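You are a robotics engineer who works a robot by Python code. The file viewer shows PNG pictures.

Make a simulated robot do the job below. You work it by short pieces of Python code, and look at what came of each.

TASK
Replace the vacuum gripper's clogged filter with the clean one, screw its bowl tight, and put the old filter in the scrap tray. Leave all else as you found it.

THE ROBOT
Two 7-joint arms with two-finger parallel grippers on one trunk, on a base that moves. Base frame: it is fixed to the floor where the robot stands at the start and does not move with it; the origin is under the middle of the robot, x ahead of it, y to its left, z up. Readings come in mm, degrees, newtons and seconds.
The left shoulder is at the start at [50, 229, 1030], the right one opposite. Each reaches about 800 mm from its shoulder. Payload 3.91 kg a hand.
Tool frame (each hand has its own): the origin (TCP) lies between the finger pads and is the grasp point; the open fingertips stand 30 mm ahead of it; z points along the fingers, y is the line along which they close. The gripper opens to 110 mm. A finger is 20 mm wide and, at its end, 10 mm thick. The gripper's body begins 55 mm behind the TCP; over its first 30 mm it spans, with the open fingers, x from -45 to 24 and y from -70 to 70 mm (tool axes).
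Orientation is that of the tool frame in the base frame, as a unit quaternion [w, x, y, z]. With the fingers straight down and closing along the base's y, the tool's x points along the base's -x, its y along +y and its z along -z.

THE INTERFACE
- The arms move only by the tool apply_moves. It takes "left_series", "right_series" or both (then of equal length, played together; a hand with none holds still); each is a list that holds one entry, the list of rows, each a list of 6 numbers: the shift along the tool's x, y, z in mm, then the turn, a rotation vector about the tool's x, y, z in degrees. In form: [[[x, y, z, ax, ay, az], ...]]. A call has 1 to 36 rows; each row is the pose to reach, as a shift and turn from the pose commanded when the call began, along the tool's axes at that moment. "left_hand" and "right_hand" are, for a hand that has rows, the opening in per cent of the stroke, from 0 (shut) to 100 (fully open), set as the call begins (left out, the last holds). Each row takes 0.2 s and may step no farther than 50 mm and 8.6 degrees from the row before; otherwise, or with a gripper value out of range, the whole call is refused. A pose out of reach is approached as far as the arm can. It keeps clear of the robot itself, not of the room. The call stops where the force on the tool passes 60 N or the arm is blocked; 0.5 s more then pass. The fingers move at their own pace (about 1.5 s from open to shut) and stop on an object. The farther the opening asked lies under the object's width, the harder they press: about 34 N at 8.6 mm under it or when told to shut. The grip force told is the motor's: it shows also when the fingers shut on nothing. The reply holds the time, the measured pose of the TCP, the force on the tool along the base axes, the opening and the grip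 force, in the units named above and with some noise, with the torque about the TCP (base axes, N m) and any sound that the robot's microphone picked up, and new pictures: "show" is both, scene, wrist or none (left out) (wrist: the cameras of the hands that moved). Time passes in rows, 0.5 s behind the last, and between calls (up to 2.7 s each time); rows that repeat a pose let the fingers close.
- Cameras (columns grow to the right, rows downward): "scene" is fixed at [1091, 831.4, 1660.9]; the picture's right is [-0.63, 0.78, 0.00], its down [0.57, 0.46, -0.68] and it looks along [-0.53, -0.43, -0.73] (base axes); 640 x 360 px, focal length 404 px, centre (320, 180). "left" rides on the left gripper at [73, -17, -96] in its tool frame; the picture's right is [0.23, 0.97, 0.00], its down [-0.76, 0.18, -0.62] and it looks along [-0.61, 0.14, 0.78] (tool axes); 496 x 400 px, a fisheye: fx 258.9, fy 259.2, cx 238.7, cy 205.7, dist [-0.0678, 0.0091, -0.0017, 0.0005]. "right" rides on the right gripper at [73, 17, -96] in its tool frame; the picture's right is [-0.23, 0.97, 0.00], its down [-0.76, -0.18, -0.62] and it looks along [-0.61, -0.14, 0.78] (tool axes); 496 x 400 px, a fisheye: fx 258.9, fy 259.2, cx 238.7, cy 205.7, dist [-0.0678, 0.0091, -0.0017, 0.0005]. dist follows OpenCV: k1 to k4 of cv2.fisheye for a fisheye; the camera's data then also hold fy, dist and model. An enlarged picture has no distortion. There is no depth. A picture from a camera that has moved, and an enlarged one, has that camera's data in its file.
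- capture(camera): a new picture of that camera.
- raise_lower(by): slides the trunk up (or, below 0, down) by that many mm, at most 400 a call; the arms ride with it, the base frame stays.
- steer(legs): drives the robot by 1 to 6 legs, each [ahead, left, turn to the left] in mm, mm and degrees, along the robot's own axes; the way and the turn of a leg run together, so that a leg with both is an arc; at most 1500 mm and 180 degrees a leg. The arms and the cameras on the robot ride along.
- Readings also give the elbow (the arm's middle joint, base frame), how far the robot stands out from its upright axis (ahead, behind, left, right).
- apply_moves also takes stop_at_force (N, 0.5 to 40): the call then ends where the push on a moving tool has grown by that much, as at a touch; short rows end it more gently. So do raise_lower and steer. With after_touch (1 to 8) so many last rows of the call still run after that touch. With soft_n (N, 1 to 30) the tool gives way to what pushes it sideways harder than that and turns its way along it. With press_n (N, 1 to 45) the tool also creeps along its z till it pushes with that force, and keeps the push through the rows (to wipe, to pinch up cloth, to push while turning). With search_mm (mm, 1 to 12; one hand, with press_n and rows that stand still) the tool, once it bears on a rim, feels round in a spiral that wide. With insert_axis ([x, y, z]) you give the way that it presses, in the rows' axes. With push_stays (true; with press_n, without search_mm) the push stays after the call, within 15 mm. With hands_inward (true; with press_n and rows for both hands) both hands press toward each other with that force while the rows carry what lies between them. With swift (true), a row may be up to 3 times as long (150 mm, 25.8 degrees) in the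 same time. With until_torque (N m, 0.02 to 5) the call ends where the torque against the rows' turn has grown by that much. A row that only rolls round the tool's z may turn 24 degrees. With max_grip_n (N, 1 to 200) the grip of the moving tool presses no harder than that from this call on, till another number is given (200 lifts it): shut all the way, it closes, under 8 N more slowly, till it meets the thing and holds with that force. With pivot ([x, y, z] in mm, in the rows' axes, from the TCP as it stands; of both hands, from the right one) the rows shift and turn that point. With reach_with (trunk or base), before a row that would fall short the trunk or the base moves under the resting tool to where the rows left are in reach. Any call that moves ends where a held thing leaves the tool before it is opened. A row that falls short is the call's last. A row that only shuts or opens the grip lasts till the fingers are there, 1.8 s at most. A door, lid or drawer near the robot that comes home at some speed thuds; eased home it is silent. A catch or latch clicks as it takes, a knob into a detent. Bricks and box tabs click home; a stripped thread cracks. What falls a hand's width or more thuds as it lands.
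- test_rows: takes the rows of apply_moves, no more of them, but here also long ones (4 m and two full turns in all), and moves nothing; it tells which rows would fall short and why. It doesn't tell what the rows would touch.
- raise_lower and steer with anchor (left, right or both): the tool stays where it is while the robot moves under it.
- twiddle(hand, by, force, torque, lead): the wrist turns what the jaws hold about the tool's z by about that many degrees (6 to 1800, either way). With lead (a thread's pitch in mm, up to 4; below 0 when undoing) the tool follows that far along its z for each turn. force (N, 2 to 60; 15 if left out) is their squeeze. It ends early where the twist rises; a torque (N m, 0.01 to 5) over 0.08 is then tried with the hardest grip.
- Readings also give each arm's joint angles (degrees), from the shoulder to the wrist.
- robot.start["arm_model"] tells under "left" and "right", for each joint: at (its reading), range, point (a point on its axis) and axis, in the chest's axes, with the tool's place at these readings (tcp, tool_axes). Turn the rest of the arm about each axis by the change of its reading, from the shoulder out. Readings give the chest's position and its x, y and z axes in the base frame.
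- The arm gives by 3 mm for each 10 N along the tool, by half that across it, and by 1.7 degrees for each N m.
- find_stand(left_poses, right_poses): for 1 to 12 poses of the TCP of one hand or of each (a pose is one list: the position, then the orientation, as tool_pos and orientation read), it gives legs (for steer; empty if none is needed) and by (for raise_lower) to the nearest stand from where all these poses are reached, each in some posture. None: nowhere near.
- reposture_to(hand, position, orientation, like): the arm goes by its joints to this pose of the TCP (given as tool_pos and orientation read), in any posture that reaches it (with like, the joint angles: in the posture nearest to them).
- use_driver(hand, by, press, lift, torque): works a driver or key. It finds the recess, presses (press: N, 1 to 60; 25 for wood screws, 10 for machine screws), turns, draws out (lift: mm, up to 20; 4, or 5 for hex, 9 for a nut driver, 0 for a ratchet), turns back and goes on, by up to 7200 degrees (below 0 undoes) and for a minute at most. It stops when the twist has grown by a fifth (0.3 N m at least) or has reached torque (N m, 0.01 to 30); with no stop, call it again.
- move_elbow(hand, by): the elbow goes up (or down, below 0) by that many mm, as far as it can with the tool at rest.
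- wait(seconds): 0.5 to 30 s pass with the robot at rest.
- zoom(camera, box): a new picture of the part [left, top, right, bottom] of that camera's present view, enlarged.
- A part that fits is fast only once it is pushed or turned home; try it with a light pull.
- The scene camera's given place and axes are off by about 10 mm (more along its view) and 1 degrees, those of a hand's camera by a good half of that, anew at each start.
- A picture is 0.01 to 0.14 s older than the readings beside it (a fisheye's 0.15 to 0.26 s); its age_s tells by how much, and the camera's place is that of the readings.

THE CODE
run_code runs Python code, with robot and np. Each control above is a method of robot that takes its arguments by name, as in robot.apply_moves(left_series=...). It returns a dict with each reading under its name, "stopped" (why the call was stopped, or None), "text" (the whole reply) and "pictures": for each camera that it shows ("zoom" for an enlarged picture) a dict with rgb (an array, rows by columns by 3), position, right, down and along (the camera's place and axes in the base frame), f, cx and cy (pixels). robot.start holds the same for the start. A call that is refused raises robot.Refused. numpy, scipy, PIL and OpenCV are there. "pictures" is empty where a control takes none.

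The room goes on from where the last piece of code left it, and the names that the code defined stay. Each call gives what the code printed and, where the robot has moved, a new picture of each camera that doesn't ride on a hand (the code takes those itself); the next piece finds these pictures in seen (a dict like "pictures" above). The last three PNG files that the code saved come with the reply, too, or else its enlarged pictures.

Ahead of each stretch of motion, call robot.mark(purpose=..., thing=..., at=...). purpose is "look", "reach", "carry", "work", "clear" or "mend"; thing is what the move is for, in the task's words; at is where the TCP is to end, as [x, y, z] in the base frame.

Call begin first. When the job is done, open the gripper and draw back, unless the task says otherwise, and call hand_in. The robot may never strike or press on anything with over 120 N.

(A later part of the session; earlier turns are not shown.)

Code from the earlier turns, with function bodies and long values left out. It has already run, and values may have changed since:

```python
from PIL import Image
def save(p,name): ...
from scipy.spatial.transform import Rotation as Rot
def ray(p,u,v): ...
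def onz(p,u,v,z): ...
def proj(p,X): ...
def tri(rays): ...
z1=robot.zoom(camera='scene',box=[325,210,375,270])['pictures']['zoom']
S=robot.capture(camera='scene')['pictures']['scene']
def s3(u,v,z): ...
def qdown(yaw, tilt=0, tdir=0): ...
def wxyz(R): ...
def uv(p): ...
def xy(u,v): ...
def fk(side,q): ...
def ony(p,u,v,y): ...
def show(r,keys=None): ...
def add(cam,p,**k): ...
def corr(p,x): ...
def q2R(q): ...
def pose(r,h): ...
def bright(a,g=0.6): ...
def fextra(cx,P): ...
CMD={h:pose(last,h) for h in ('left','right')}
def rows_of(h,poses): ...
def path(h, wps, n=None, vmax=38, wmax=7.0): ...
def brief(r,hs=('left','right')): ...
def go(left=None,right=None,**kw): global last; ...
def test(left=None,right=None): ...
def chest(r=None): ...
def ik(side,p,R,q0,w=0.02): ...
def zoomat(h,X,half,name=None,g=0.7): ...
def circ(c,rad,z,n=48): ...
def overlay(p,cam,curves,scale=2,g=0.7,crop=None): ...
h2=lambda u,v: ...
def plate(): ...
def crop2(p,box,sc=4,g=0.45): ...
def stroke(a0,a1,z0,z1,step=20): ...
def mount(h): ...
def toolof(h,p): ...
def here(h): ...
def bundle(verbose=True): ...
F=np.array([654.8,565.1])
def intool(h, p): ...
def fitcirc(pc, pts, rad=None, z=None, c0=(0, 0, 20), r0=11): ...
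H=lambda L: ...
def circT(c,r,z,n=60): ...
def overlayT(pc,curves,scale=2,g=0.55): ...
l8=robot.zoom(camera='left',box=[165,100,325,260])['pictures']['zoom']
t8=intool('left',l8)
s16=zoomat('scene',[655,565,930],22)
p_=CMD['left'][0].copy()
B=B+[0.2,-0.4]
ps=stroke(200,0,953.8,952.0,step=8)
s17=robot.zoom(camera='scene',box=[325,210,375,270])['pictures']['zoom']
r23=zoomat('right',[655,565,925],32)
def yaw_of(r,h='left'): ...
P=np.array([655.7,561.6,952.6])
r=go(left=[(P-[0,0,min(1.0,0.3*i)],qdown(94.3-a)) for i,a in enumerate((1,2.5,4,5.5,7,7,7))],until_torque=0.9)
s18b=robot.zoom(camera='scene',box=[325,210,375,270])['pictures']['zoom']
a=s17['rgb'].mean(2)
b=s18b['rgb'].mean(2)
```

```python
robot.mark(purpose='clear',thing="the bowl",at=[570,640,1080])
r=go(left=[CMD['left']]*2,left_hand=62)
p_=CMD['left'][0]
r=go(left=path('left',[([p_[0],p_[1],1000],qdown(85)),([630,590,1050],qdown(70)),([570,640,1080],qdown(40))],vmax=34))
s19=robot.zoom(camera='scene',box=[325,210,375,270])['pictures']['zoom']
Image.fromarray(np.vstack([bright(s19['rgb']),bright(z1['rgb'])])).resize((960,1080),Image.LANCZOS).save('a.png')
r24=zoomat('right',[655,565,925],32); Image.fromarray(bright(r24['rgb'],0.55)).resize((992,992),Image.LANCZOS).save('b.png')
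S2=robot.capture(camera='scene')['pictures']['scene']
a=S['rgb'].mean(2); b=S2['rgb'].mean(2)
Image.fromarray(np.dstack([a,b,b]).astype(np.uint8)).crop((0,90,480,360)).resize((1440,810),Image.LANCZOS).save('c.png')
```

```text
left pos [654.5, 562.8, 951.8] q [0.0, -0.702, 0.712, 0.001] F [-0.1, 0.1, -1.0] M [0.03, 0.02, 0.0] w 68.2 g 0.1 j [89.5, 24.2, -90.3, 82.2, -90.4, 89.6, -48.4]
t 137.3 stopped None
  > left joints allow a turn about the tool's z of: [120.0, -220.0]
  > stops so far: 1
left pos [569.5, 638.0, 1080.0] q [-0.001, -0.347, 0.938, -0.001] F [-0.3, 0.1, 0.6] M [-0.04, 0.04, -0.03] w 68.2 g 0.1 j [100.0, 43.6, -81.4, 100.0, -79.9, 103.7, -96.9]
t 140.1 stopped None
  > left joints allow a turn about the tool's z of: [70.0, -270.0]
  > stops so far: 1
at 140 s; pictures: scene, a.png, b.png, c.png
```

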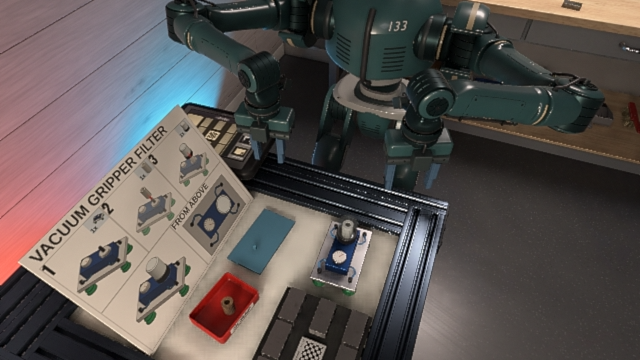

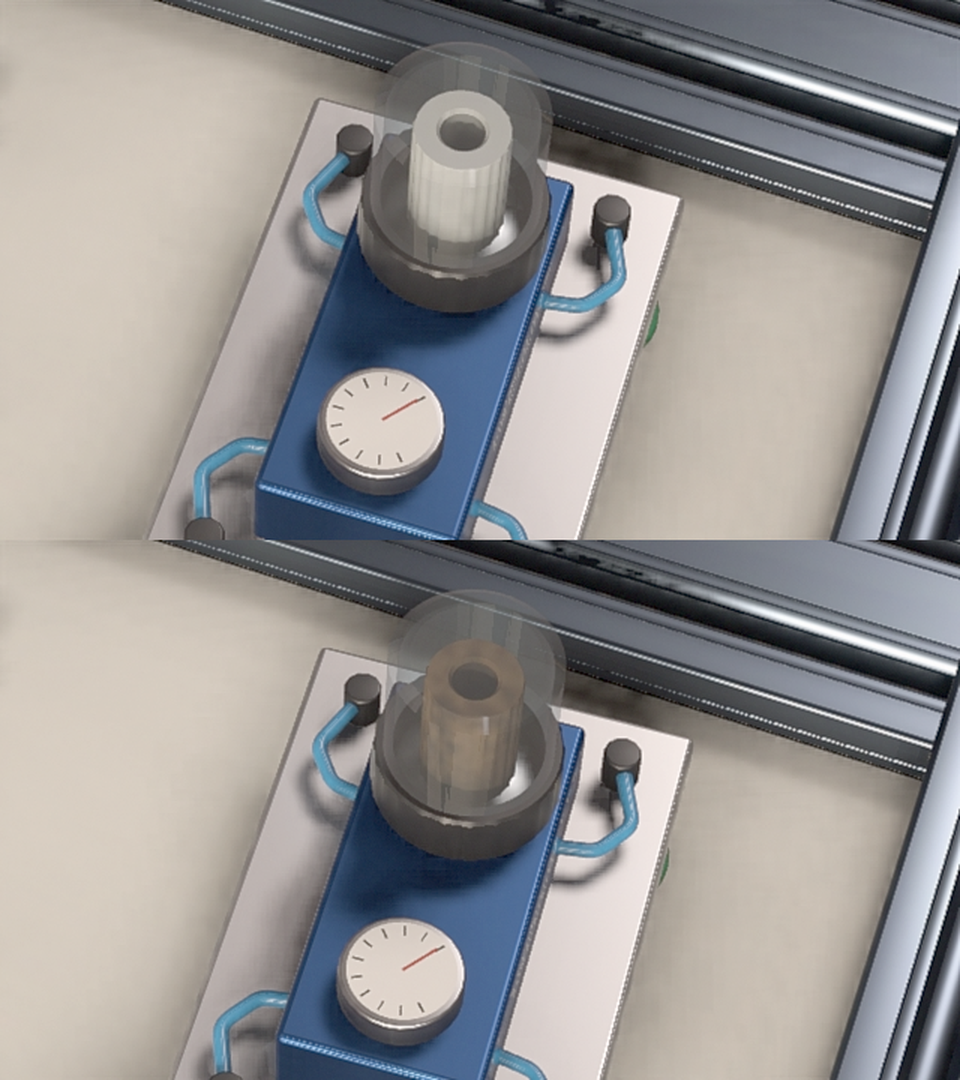

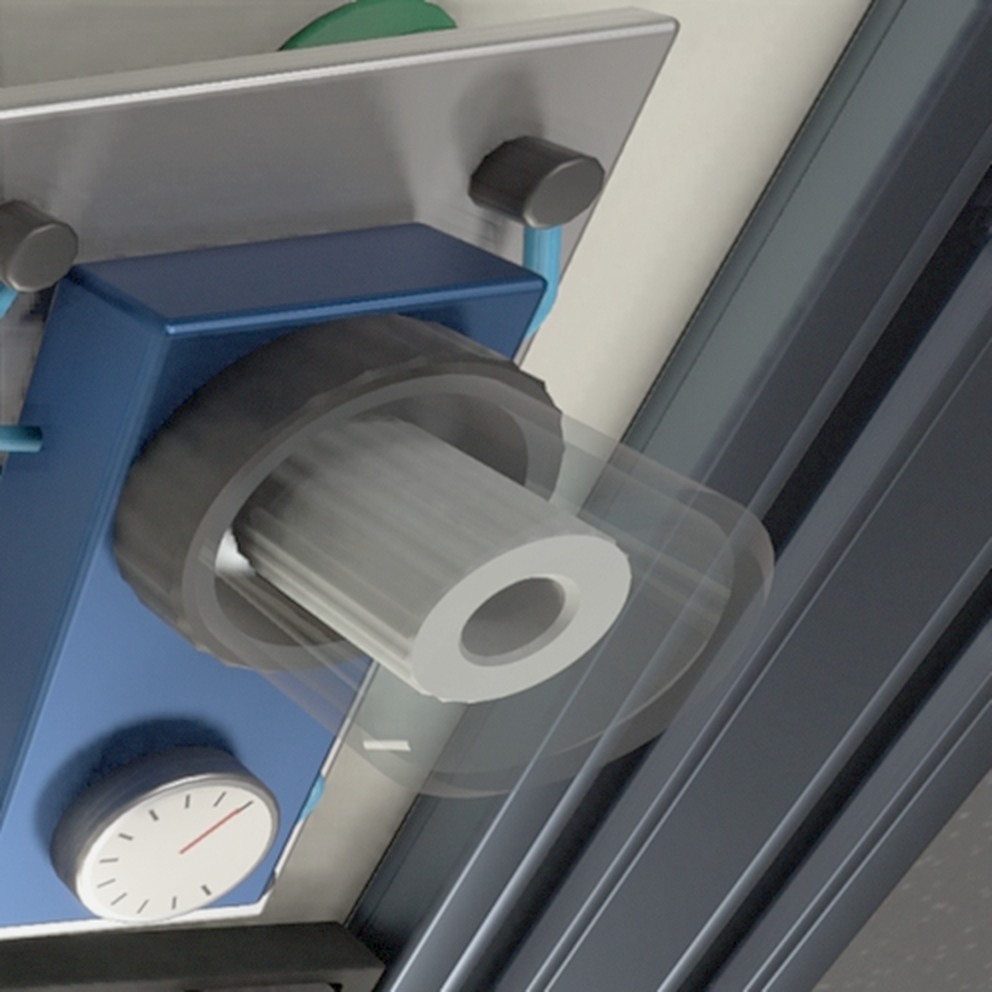

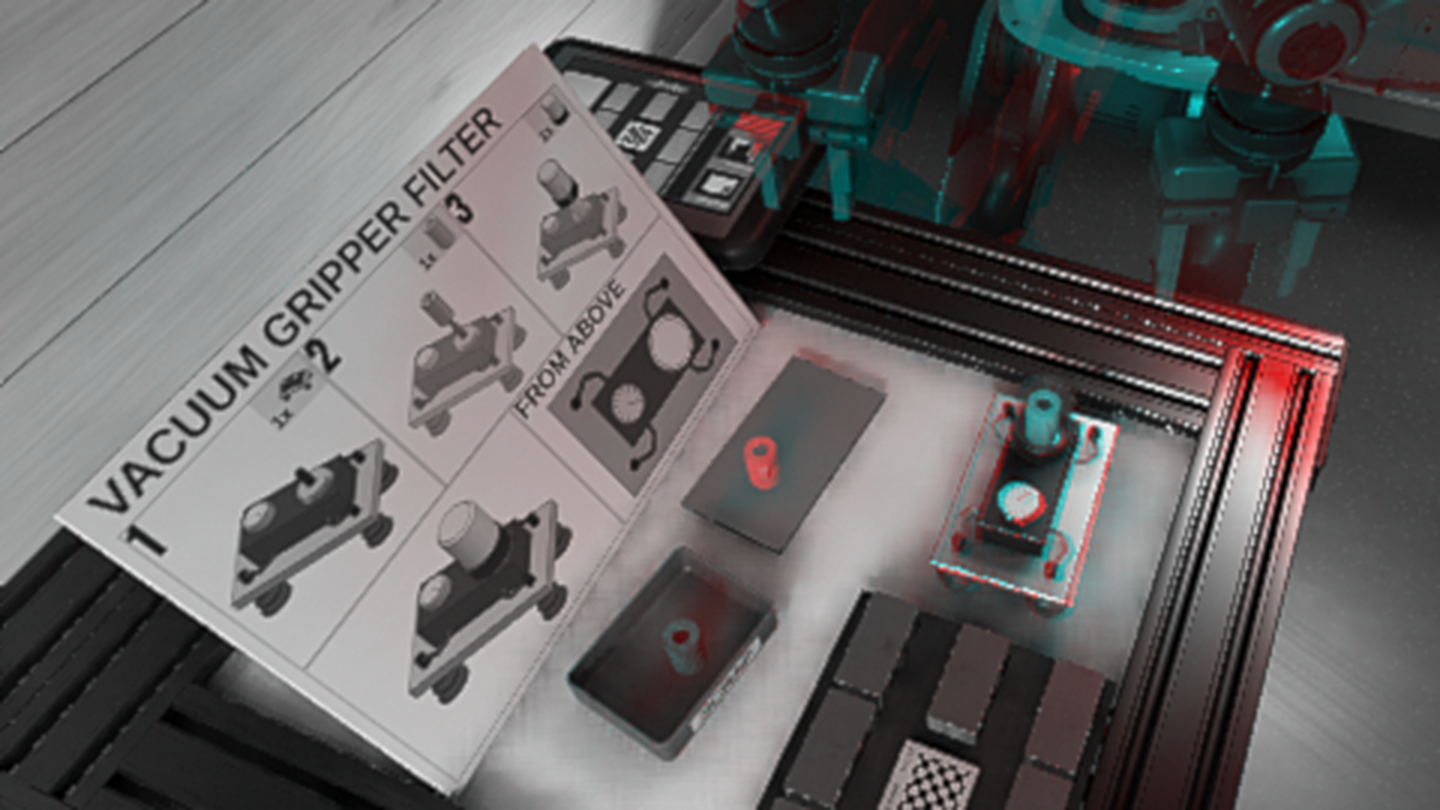

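Request:
hand_in()

```text
Handed in.
```

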